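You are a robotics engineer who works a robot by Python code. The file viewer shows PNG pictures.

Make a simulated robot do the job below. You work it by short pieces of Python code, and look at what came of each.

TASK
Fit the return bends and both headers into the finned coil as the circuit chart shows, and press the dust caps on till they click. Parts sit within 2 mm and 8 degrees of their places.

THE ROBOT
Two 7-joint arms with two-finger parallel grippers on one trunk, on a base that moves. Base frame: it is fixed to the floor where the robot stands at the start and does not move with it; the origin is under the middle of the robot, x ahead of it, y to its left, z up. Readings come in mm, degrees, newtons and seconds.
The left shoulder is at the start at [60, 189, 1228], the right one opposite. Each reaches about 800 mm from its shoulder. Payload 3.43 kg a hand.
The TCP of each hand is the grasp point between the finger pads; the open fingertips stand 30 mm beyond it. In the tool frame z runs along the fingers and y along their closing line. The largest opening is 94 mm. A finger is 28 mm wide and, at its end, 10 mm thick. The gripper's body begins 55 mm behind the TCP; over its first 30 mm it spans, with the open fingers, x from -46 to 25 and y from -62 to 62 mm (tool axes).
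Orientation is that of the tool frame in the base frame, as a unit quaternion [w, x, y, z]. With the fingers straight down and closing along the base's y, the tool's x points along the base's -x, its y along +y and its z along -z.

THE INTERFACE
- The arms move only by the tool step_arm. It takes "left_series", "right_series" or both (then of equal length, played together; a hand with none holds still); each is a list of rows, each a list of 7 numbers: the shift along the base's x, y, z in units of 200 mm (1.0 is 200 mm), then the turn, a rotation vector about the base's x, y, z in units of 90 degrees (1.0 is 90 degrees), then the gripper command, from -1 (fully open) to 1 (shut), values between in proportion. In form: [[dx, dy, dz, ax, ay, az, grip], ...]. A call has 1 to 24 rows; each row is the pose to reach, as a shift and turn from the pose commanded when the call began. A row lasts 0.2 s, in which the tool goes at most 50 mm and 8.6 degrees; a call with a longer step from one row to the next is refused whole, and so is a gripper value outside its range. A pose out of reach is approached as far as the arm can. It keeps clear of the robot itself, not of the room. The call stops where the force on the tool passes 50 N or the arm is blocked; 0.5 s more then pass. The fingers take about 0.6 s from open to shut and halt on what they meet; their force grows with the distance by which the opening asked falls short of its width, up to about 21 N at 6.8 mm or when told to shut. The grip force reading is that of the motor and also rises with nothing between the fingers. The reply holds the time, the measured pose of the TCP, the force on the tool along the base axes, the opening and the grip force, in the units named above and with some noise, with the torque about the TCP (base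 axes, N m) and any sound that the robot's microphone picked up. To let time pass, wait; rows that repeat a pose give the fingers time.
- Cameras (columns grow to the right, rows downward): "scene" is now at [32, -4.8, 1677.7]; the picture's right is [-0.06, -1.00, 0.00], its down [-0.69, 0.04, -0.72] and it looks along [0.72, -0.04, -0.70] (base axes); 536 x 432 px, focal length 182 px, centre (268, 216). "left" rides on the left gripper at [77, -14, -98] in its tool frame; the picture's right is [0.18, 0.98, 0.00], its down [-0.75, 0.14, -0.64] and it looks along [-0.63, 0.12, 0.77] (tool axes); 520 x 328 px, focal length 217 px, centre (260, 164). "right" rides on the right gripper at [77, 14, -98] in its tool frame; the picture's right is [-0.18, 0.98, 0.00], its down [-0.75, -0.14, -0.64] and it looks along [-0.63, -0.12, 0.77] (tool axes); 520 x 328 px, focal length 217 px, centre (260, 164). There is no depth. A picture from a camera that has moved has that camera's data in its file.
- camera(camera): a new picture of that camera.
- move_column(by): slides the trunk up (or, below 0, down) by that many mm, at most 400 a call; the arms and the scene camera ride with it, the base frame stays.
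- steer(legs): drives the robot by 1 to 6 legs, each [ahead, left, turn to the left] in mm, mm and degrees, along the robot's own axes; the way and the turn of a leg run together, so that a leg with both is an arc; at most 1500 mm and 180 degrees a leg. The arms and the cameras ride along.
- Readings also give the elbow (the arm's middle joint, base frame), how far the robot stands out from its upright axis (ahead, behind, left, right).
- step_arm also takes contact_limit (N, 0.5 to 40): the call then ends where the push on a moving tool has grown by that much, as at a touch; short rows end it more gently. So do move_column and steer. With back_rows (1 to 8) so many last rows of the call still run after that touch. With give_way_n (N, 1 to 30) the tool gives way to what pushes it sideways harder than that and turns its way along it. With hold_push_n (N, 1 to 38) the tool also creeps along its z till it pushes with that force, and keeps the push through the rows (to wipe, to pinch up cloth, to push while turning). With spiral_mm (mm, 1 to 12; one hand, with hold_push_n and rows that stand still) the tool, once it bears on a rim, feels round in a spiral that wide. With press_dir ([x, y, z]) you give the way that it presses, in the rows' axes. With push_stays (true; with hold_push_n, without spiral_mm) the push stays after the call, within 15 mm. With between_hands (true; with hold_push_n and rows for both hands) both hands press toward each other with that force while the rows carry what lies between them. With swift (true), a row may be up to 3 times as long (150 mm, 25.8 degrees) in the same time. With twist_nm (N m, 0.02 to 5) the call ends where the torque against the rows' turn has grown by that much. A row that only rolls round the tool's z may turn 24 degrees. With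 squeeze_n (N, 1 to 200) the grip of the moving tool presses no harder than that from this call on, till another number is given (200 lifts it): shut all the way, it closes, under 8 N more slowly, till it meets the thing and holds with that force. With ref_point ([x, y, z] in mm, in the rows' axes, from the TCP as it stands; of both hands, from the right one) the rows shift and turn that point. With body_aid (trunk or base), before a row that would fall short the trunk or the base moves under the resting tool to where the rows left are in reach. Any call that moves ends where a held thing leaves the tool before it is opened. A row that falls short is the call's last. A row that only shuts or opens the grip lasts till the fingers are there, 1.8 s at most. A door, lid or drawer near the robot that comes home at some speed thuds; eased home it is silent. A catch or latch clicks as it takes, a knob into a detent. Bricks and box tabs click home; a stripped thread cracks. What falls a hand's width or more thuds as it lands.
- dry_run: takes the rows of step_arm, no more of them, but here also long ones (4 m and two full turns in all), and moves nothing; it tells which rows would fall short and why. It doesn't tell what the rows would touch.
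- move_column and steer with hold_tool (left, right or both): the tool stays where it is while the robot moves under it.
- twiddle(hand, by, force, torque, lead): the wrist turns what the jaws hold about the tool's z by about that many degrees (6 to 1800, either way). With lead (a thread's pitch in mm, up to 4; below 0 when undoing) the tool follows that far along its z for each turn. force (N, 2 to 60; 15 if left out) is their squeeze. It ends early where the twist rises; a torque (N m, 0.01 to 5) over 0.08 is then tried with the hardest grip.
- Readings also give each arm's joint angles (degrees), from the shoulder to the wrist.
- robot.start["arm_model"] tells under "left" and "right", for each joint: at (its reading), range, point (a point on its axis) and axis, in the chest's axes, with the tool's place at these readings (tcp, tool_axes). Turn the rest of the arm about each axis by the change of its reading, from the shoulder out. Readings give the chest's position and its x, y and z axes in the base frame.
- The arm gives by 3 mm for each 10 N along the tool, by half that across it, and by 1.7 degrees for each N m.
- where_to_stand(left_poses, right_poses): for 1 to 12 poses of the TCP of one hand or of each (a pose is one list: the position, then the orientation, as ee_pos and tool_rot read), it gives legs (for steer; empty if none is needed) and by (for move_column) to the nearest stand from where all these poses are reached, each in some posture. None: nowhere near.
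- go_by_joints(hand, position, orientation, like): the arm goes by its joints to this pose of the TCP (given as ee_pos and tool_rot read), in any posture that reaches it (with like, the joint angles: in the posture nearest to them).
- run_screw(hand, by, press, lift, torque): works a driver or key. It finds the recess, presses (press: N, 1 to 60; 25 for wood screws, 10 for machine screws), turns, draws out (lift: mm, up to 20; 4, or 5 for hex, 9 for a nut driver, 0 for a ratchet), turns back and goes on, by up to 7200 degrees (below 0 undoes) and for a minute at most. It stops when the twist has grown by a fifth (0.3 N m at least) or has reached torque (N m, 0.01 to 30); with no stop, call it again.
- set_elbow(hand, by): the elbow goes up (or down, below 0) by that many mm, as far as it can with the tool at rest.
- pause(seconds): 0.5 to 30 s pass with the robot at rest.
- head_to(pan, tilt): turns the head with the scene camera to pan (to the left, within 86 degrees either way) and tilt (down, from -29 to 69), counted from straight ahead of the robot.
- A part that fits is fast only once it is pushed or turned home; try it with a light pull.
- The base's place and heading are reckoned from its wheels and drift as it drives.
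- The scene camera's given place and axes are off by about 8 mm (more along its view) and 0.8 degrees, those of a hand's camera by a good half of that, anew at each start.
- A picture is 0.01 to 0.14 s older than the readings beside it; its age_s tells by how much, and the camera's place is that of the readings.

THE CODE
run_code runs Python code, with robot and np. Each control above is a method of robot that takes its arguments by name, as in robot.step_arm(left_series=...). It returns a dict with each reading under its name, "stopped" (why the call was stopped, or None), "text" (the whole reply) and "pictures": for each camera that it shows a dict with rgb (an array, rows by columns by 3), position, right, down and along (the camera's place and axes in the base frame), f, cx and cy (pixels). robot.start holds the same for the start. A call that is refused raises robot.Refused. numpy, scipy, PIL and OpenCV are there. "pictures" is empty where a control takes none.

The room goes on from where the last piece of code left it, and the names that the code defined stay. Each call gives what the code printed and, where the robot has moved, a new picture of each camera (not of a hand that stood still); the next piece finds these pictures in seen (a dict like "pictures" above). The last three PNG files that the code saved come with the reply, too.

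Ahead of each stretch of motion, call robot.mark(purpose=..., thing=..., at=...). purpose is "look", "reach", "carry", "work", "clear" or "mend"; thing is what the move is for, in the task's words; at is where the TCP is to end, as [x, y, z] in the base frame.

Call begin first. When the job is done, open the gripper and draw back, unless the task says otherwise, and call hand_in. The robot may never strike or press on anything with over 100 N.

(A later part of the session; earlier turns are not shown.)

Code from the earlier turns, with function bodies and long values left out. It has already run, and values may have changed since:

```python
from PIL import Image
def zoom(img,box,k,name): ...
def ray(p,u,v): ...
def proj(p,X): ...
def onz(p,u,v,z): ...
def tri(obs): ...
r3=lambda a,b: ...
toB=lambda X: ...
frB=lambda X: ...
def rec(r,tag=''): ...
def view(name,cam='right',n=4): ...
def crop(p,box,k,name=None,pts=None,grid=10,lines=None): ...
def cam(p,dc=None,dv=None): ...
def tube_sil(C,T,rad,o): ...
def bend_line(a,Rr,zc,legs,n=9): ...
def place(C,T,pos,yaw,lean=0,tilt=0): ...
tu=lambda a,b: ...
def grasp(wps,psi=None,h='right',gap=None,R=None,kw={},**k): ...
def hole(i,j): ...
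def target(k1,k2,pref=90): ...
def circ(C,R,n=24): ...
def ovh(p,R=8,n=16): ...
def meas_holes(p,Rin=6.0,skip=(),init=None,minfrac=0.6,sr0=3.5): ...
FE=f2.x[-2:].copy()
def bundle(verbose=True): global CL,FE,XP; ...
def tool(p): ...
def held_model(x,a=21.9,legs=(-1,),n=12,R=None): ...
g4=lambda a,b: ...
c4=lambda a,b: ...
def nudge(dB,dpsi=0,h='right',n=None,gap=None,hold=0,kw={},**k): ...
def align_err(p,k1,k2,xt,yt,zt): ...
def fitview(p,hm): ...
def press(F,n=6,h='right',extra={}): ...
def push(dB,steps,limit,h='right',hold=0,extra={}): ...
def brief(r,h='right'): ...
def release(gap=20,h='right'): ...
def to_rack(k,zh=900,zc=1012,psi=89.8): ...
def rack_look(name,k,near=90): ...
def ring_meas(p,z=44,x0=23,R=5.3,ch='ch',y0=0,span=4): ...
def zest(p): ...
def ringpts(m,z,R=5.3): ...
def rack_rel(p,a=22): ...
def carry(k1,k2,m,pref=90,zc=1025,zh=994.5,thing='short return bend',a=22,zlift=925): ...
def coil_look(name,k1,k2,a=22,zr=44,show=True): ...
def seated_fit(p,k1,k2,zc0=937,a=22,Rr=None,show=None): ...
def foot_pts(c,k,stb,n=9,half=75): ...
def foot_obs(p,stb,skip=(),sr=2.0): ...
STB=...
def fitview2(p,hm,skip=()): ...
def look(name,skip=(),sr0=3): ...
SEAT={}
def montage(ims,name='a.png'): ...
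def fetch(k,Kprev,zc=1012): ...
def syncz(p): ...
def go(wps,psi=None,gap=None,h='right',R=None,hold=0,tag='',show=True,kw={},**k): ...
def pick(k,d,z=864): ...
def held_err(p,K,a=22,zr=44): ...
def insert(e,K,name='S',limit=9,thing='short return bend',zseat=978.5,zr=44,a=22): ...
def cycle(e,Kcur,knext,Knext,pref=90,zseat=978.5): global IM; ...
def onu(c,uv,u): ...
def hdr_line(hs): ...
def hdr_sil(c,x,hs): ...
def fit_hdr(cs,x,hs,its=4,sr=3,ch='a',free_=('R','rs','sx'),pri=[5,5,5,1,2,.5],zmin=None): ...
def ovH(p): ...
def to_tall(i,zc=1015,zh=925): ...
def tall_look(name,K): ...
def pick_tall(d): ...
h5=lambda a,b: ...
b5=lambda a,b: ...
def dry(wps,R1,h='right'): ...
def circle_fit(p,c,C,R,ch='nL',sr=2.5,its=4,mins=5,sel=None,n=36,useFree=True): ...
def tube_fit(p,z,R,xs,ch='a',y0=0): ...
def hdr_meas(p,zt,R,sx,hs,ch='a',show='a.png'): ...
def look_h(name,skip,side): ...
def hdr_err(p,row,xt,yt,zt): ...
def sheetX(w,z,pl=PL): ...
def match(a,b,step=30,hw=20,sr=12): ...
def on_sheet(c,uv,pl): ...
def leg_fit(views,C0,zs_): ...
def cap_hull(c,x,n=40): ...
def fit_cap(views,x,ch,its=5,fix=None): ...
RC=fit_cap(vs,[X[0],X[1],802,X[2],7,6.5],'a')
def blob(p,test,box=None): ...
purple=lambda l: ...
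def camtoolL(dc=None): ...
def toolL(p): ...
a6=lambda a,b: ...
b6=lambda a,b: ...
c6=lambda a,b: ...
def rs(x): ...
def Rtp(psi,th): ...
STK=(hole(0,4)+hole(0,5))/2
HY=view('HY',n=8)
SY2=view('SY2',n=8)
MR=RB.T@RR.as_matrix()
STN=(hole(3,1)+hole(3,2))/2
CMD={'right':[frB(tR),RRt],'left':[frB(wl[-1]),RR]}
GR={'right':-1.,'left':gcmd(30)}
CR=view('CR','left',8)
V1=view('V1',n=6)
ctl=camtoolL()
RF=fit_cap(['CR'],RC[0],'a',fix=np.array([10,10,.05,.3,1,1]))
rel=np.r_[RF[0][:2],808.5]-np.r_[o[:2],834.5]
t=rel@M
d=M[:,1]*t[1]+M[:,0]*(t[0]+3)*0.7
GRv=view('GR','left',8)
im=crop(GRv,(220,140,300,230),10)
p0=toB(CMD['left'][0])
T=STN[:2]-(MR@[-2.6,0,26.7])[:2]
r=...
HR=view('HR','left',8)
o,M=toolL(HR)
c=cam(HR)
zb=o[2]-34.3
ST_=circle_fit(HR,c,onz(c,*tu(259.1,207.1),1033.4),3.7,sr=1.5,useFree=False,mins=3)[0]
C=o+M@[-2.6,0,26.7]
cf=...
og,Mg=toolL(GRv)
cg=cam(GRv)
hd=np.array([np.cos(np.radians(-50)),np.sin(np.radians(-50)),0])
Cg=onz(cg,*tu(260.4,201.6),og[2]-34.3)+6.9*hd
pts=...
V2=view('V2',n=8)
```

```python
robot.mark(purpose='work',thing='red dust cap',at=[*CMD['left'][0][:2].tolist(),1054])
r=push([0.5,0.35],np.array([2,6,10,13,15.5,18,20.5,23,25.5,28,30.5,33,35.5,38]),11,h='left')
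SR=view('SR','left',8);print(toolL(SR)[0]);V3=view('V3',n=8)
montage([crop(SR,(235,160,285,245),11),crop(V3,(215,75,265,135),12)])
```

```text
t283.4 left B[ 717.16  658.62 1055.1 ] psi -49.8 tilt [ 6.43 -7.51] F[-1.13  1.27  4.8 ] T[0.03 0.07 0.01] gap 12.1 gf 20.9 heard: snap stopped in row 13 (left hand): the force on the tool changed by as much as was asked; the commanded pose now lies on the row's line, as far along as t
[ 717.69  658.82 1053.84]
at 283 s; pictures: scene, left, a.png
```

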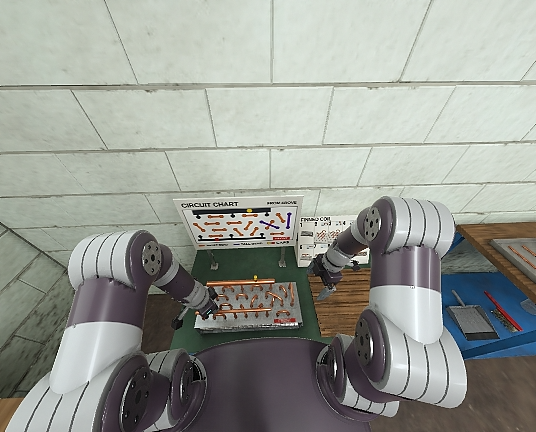

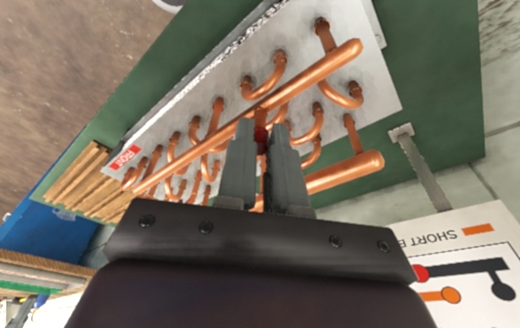

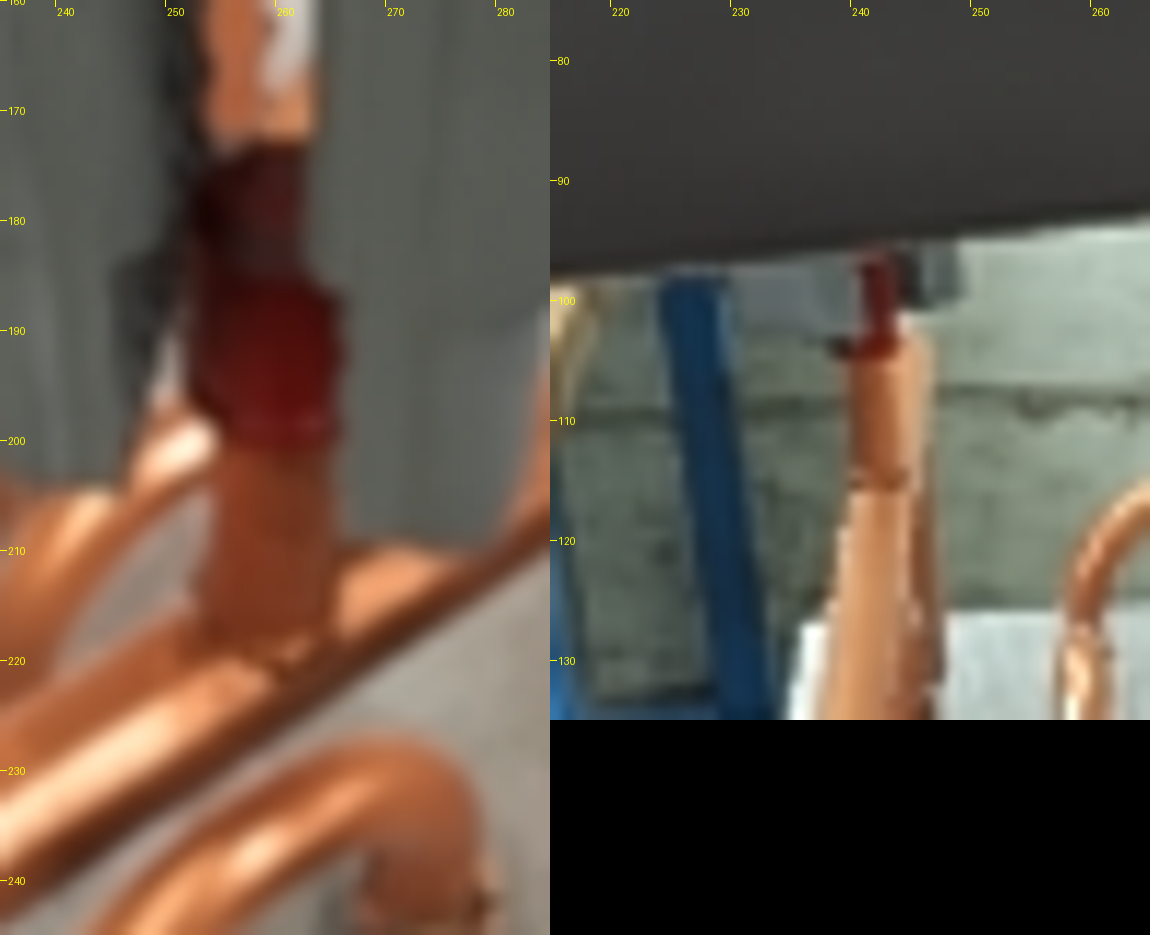

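```python
p0=toB(CMD['left'][0]);tL=[690,810,1135]
robot.mark(purpose='clear',thing='red dust cap',at=frB(tL).tolist())
release(30,'left')
r=go([[p0[0],p0[1],1115],tL],h='left',gap=94,blend=25,gspan=(0.3,0.8),vmax=36)
VF=view('VF',n=8);VL=view('VL','left',8);VS=view('VS','scene',8)
zoom(VS['rgb'],(170,195,320,340),9,'a.png')
crop(VF,(190,80,360,290),6,'b.png');crop(VL,(160,110,400,328),5,'c.png')
```

```text
t286.3 left B[ 690.03  809.76 1136.5 ] psi -50.0 tilt [ 6.56 -7.81] F[ 0.19 -0.37  0.1 ] T[-0.04 -0.01  0.  ] gap 93.7 gf 0.1
at 286 s; pictures: scene, left, a.png, b.png, c.png
```

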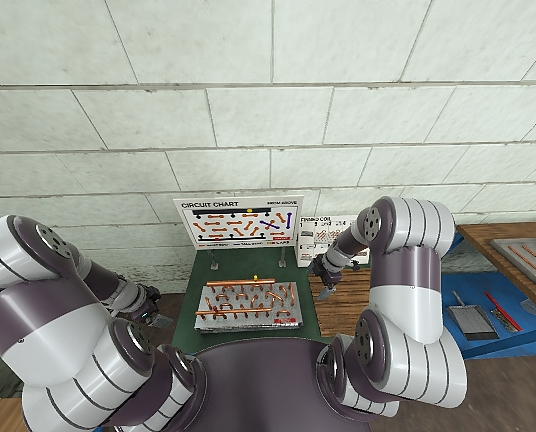

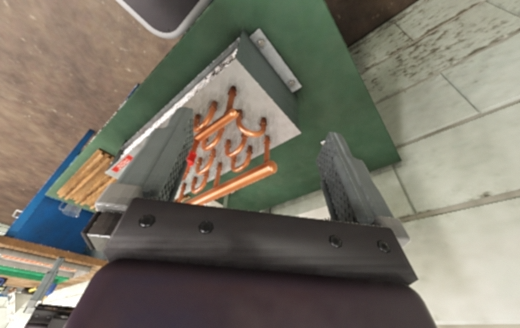

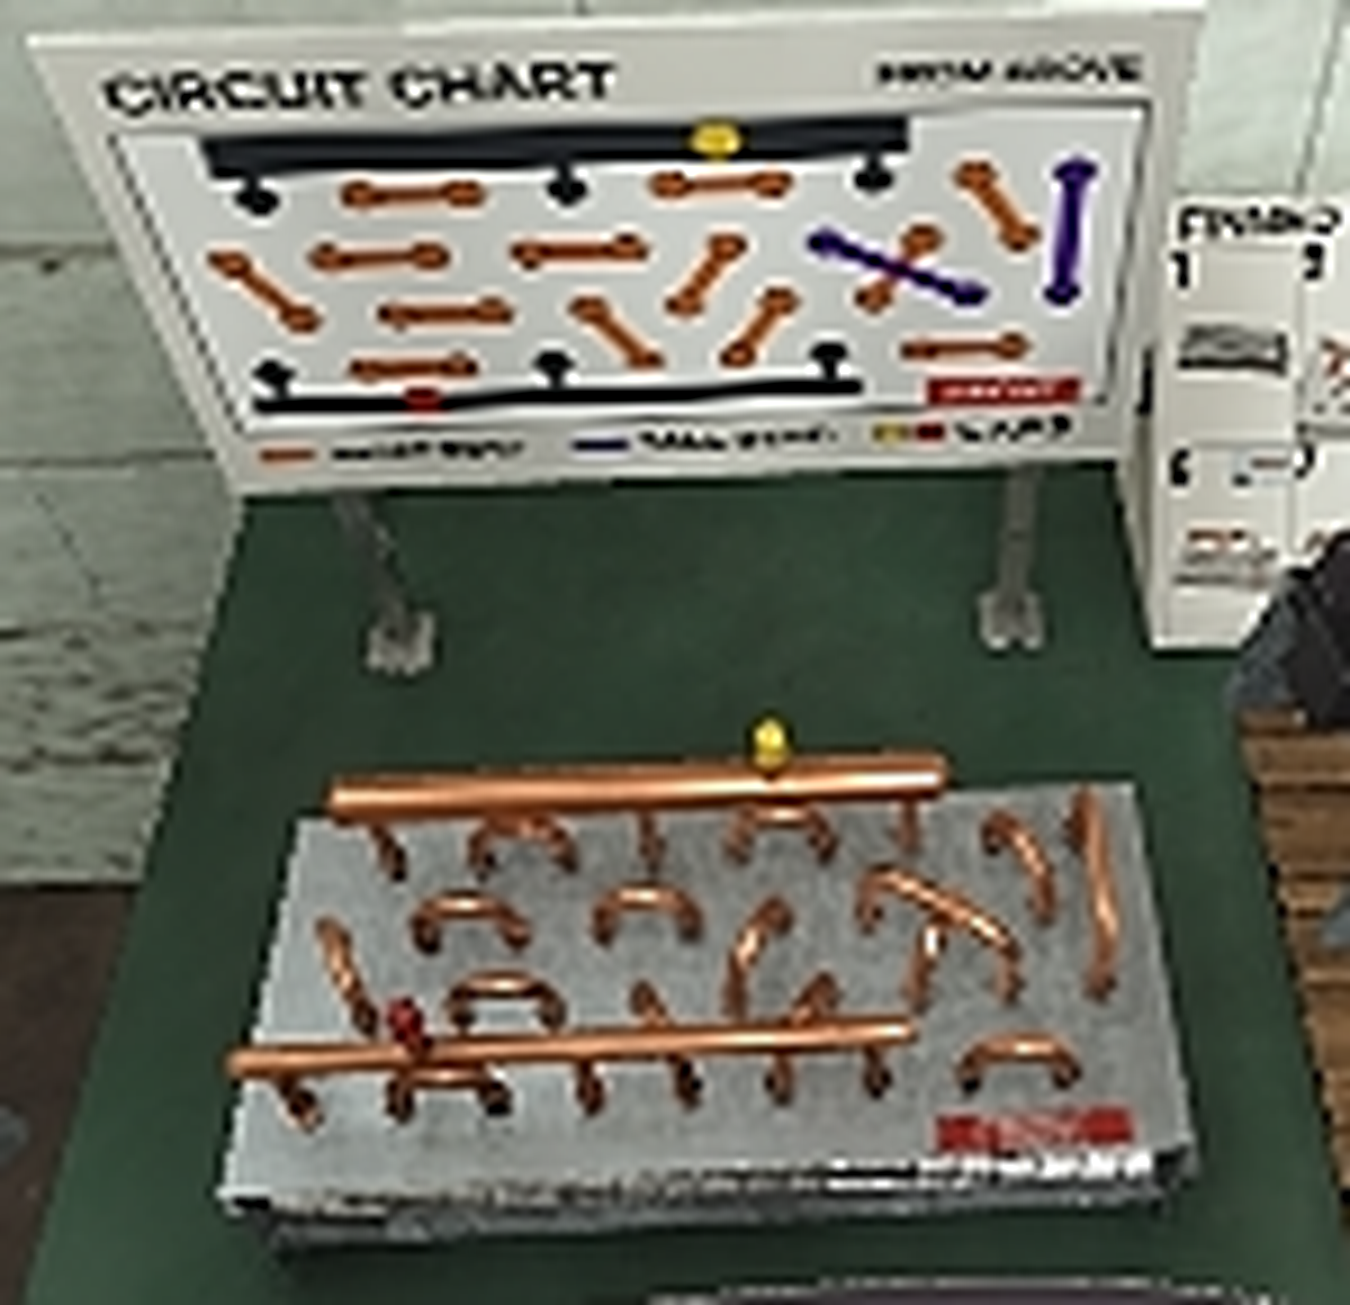

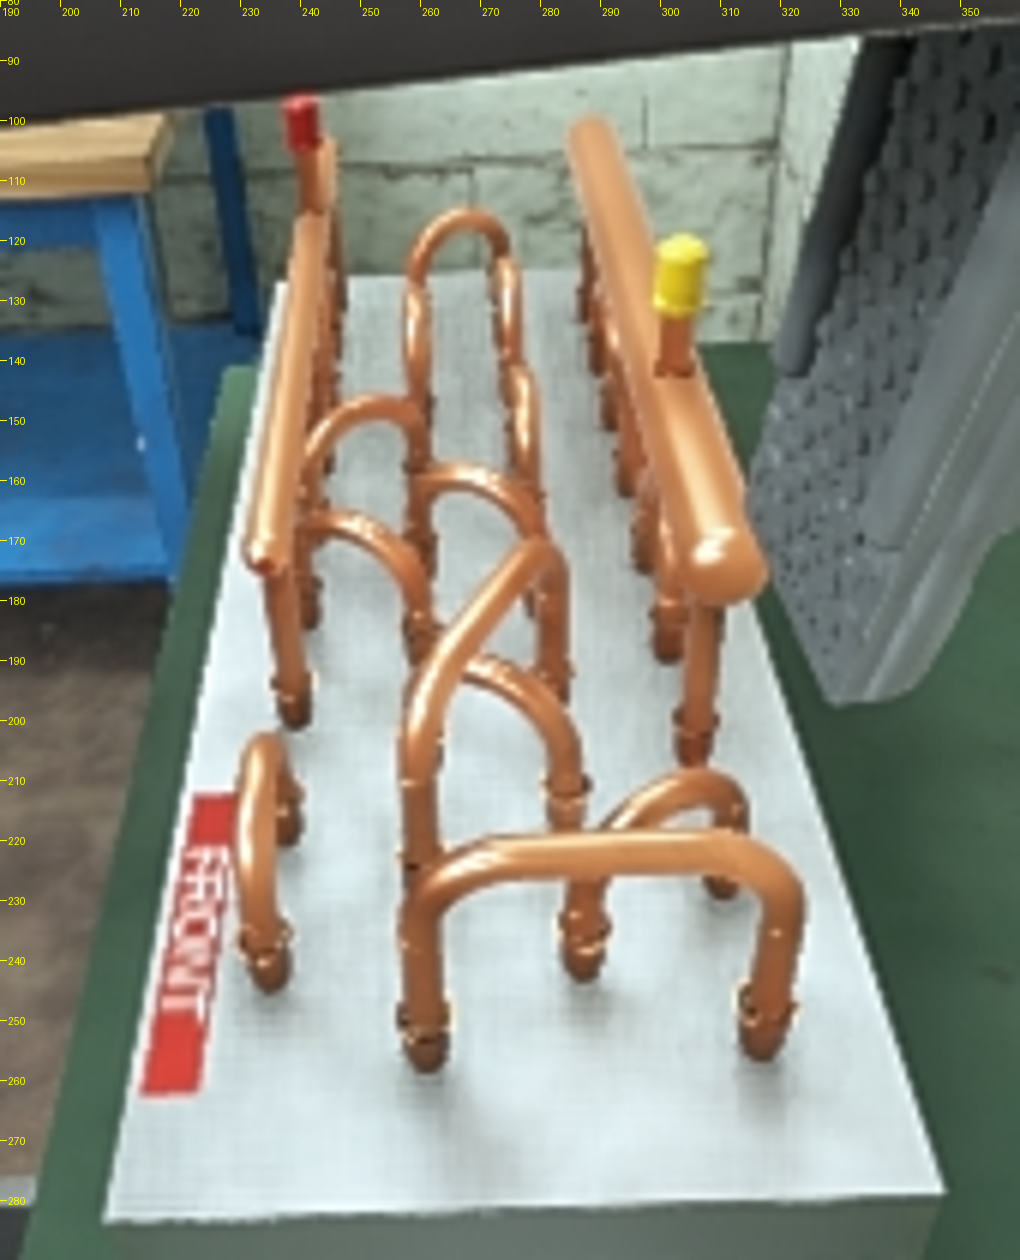

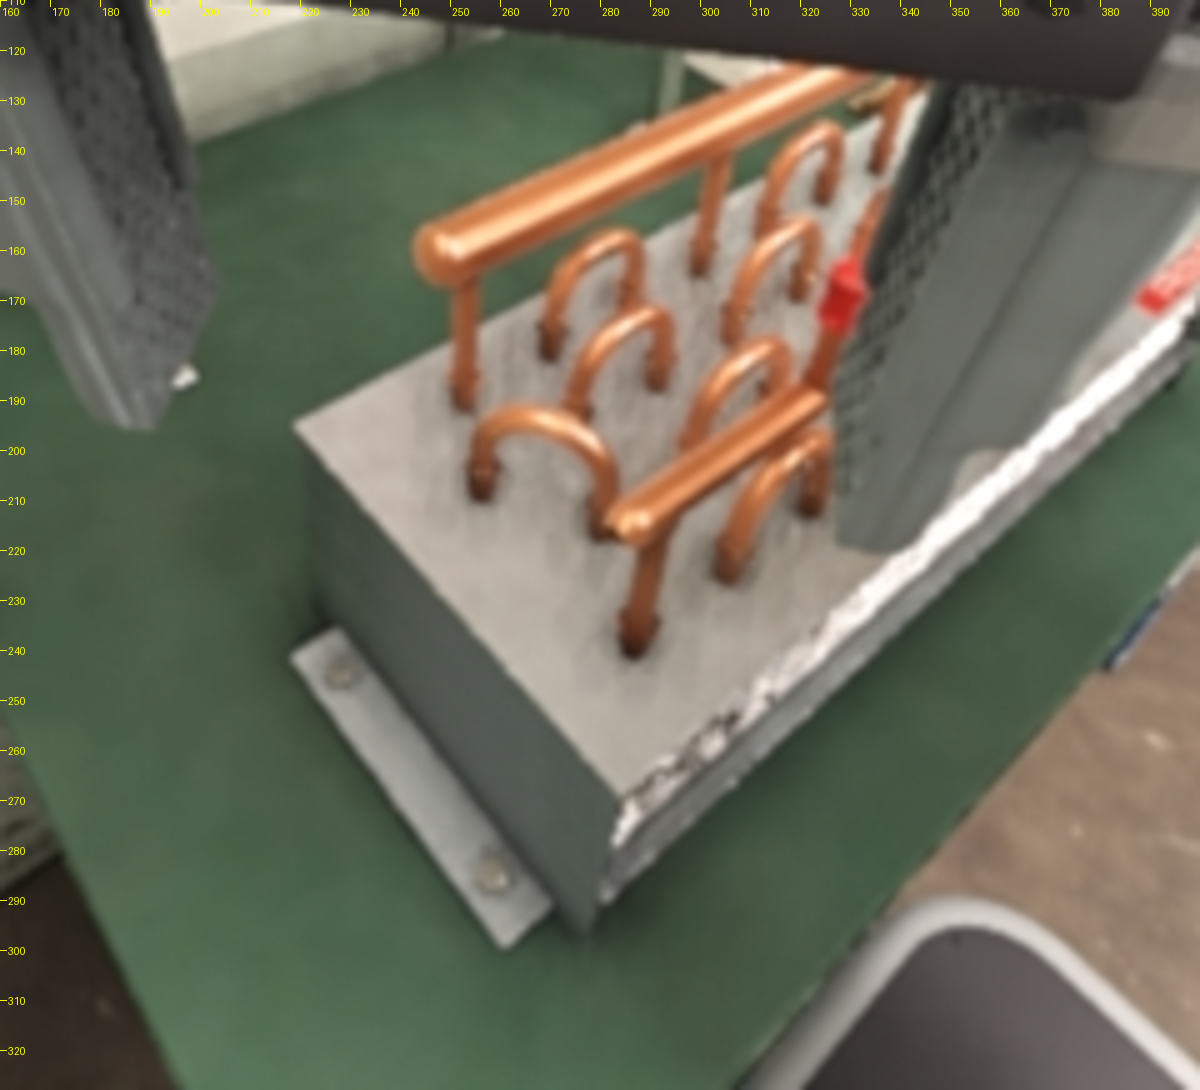

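```python
print(fitview2(VF,{}))
c=cam(VF)
for nm,row,z,hs in(('thick',0,994.7,dict(R=10.8,rs=4.6,sx=-66)),('thin',3,989.3,dict(R=6.2,rs=4.6,sx=66))):
    for lbl,uv,zz in ((('yellow cap',tu(303.6,126.5),1034) ,) if row==0 else (('red cap',tu(240.4,100.5),1028),)):
        Sx=STK if row==0 else STN;o,d=ray(c,*uv);X=o+d*(Sx[1]-o[1])/d[1];print(lbl,X,'ideal',Sx[0],zz)
    uv=tu(311.5,173.8) if row==0 else tu(233.8,172.5);o,d=ray(c,*uv);Xe=o+d*(z-o[2])/d[2];print(nm,'right end',Xe,'ideal u',hole(row,6)[0])
pairs=[((0,1),(0,2)),((1,0),(2,0)),((1,1),(1,2)),((2,1),(2,2)),((3,1),(3,2)),((0,4),(0,5)),((1,3),(1,4)),((2,3),(3,4)),((1,5),(2,4)),((2,5),(3,5)),((1,7),(2,6)),((0,7),(1,8)),((3,7),(3,8))]
talls=[((1,6),(2,7)),((0,8),(2,8))]
def ideal(c):
    P=[]
    for K_,a,Rr,zc in [(k,22,22,940.2) for k in pairs]+[(k,38.1,22.5,961.2) for k in talls]:
        T,ps=target(*K_);C,Tn=bend_line(a,Rr,0,[-5],7);C,Tn=place(C,Tn,[T[0],T[1],zc],ps)
        if ((C-c['position'])@c['along']).min()>25: P.append(proj(c,tube_sil(C,Tn,4.76,c['position'])[0]))
    H=[proj(c,hdr_sil(c,[*hole(r_,3)[:2],z,89.72,0,0],hs)[0]) for r_,z,hs in((0,994.7,dict(R=11.1,rs=4.76,sx=-66)),(3,989.3,dict(R=6.35,rs=4.76,sx=66)))]
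    return [('cyan',np.concatenate(P)),('lime',np.concatenate(H))]
crop(VF,(210,85,340,270),7,'a.png',pts=ideal(c))
crop(SY2,(60,90,360,328),5,'b.png',pts=ideal(cam(SY2)))
crop(SR,(120,110,420,328),5,'c.png',pts=ideal(cam(SR)))
print({k:round(float(v),1) for k,v in SEAT.items()})
```

```text
(array([ 1.23,  0.39, -0.72,  0.05, -0.06,  0.04]), 0, 12, 0.37)
yellow cap [ 836.07  499.26 1032.8 ] ideal 835.4968211407154 1034
thick right end [836.71 422.55 994.7 ] ideal u 835.175689541988
red cap [ 722.02  653.88 1027.89] ideal 721.9641085233852 1028
thin right end [720.99 441.51 989.3 ] ideal u 721.0007137272031
{((2, 1), (2, 2)): 978.4, ((3, 1), (3, 2)): 979.9, ((0, 4), (0, 5)): 978.4, ((1, 3), (1, 4)): 977.5, ((2, 3), (3, 4)): 979.2, ((1, 5), (2, 4)): 979.1, ((2, 5), (3, 5)): 978.1, ((1, 7), (2, 6)): 978.0, ((0, 7), (1, 8)): 978.8, ((3, 7), (3, 8)): 977.9, ((1, 6), (2, 7)): 1004.2, ((0, 8), (2, 8)): 1004.5}
at 286 s; pictures: a.png, b.png, c.png
```

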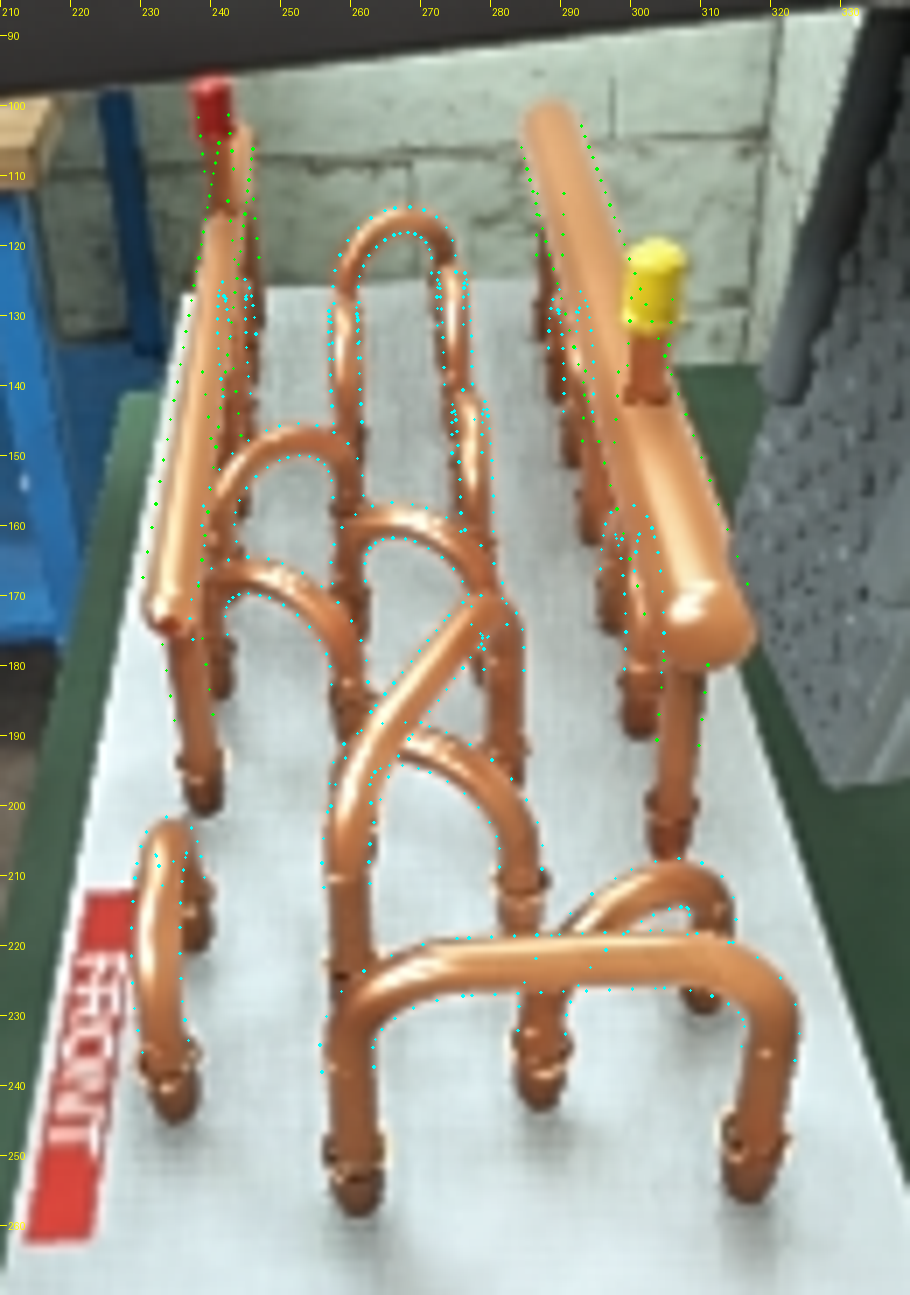

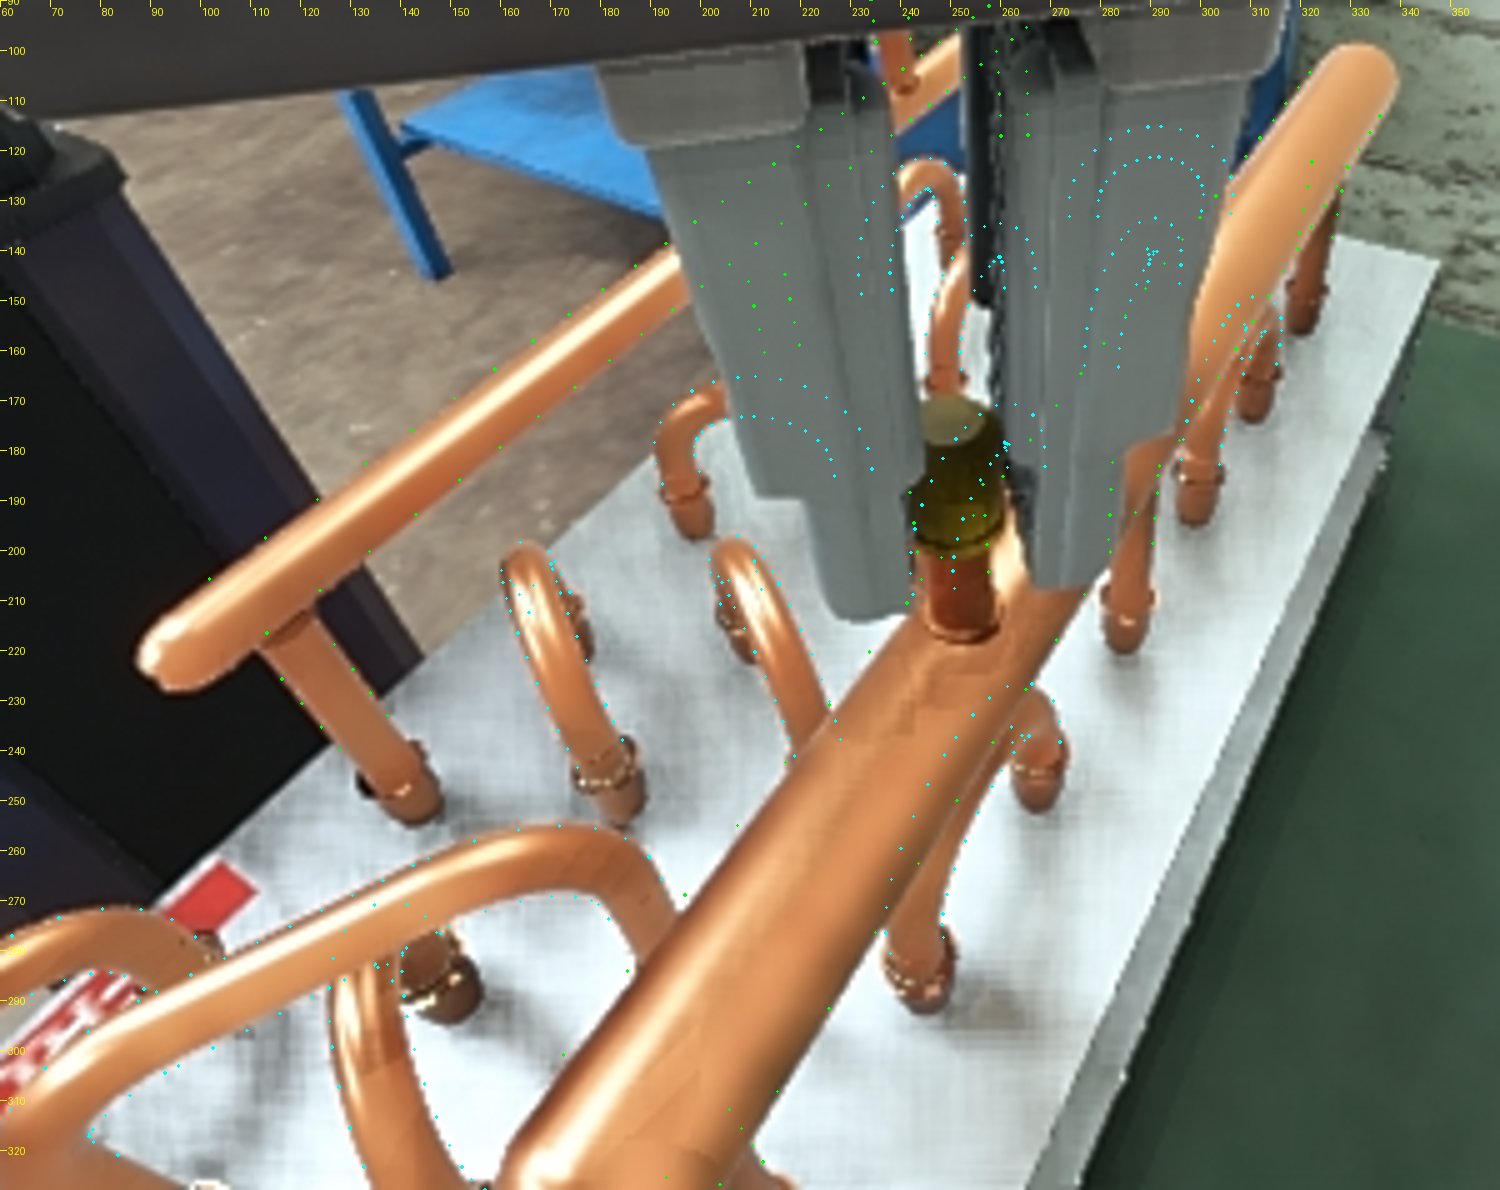

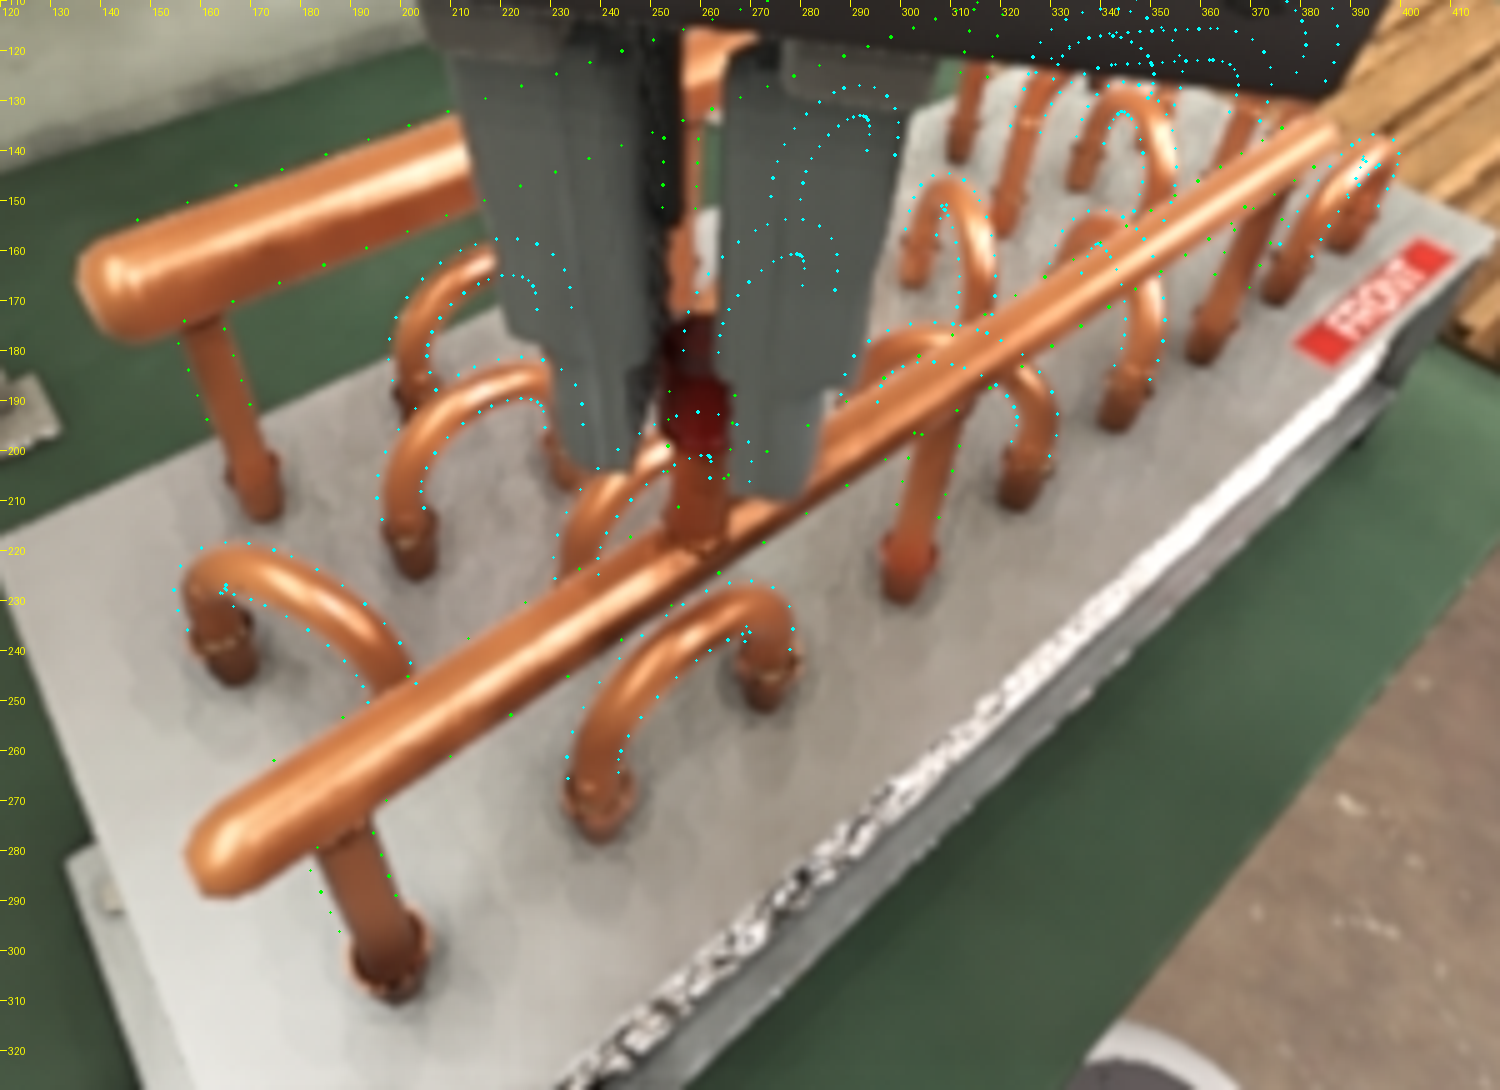

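Request:
hand_in()

```text
Handed in.
```

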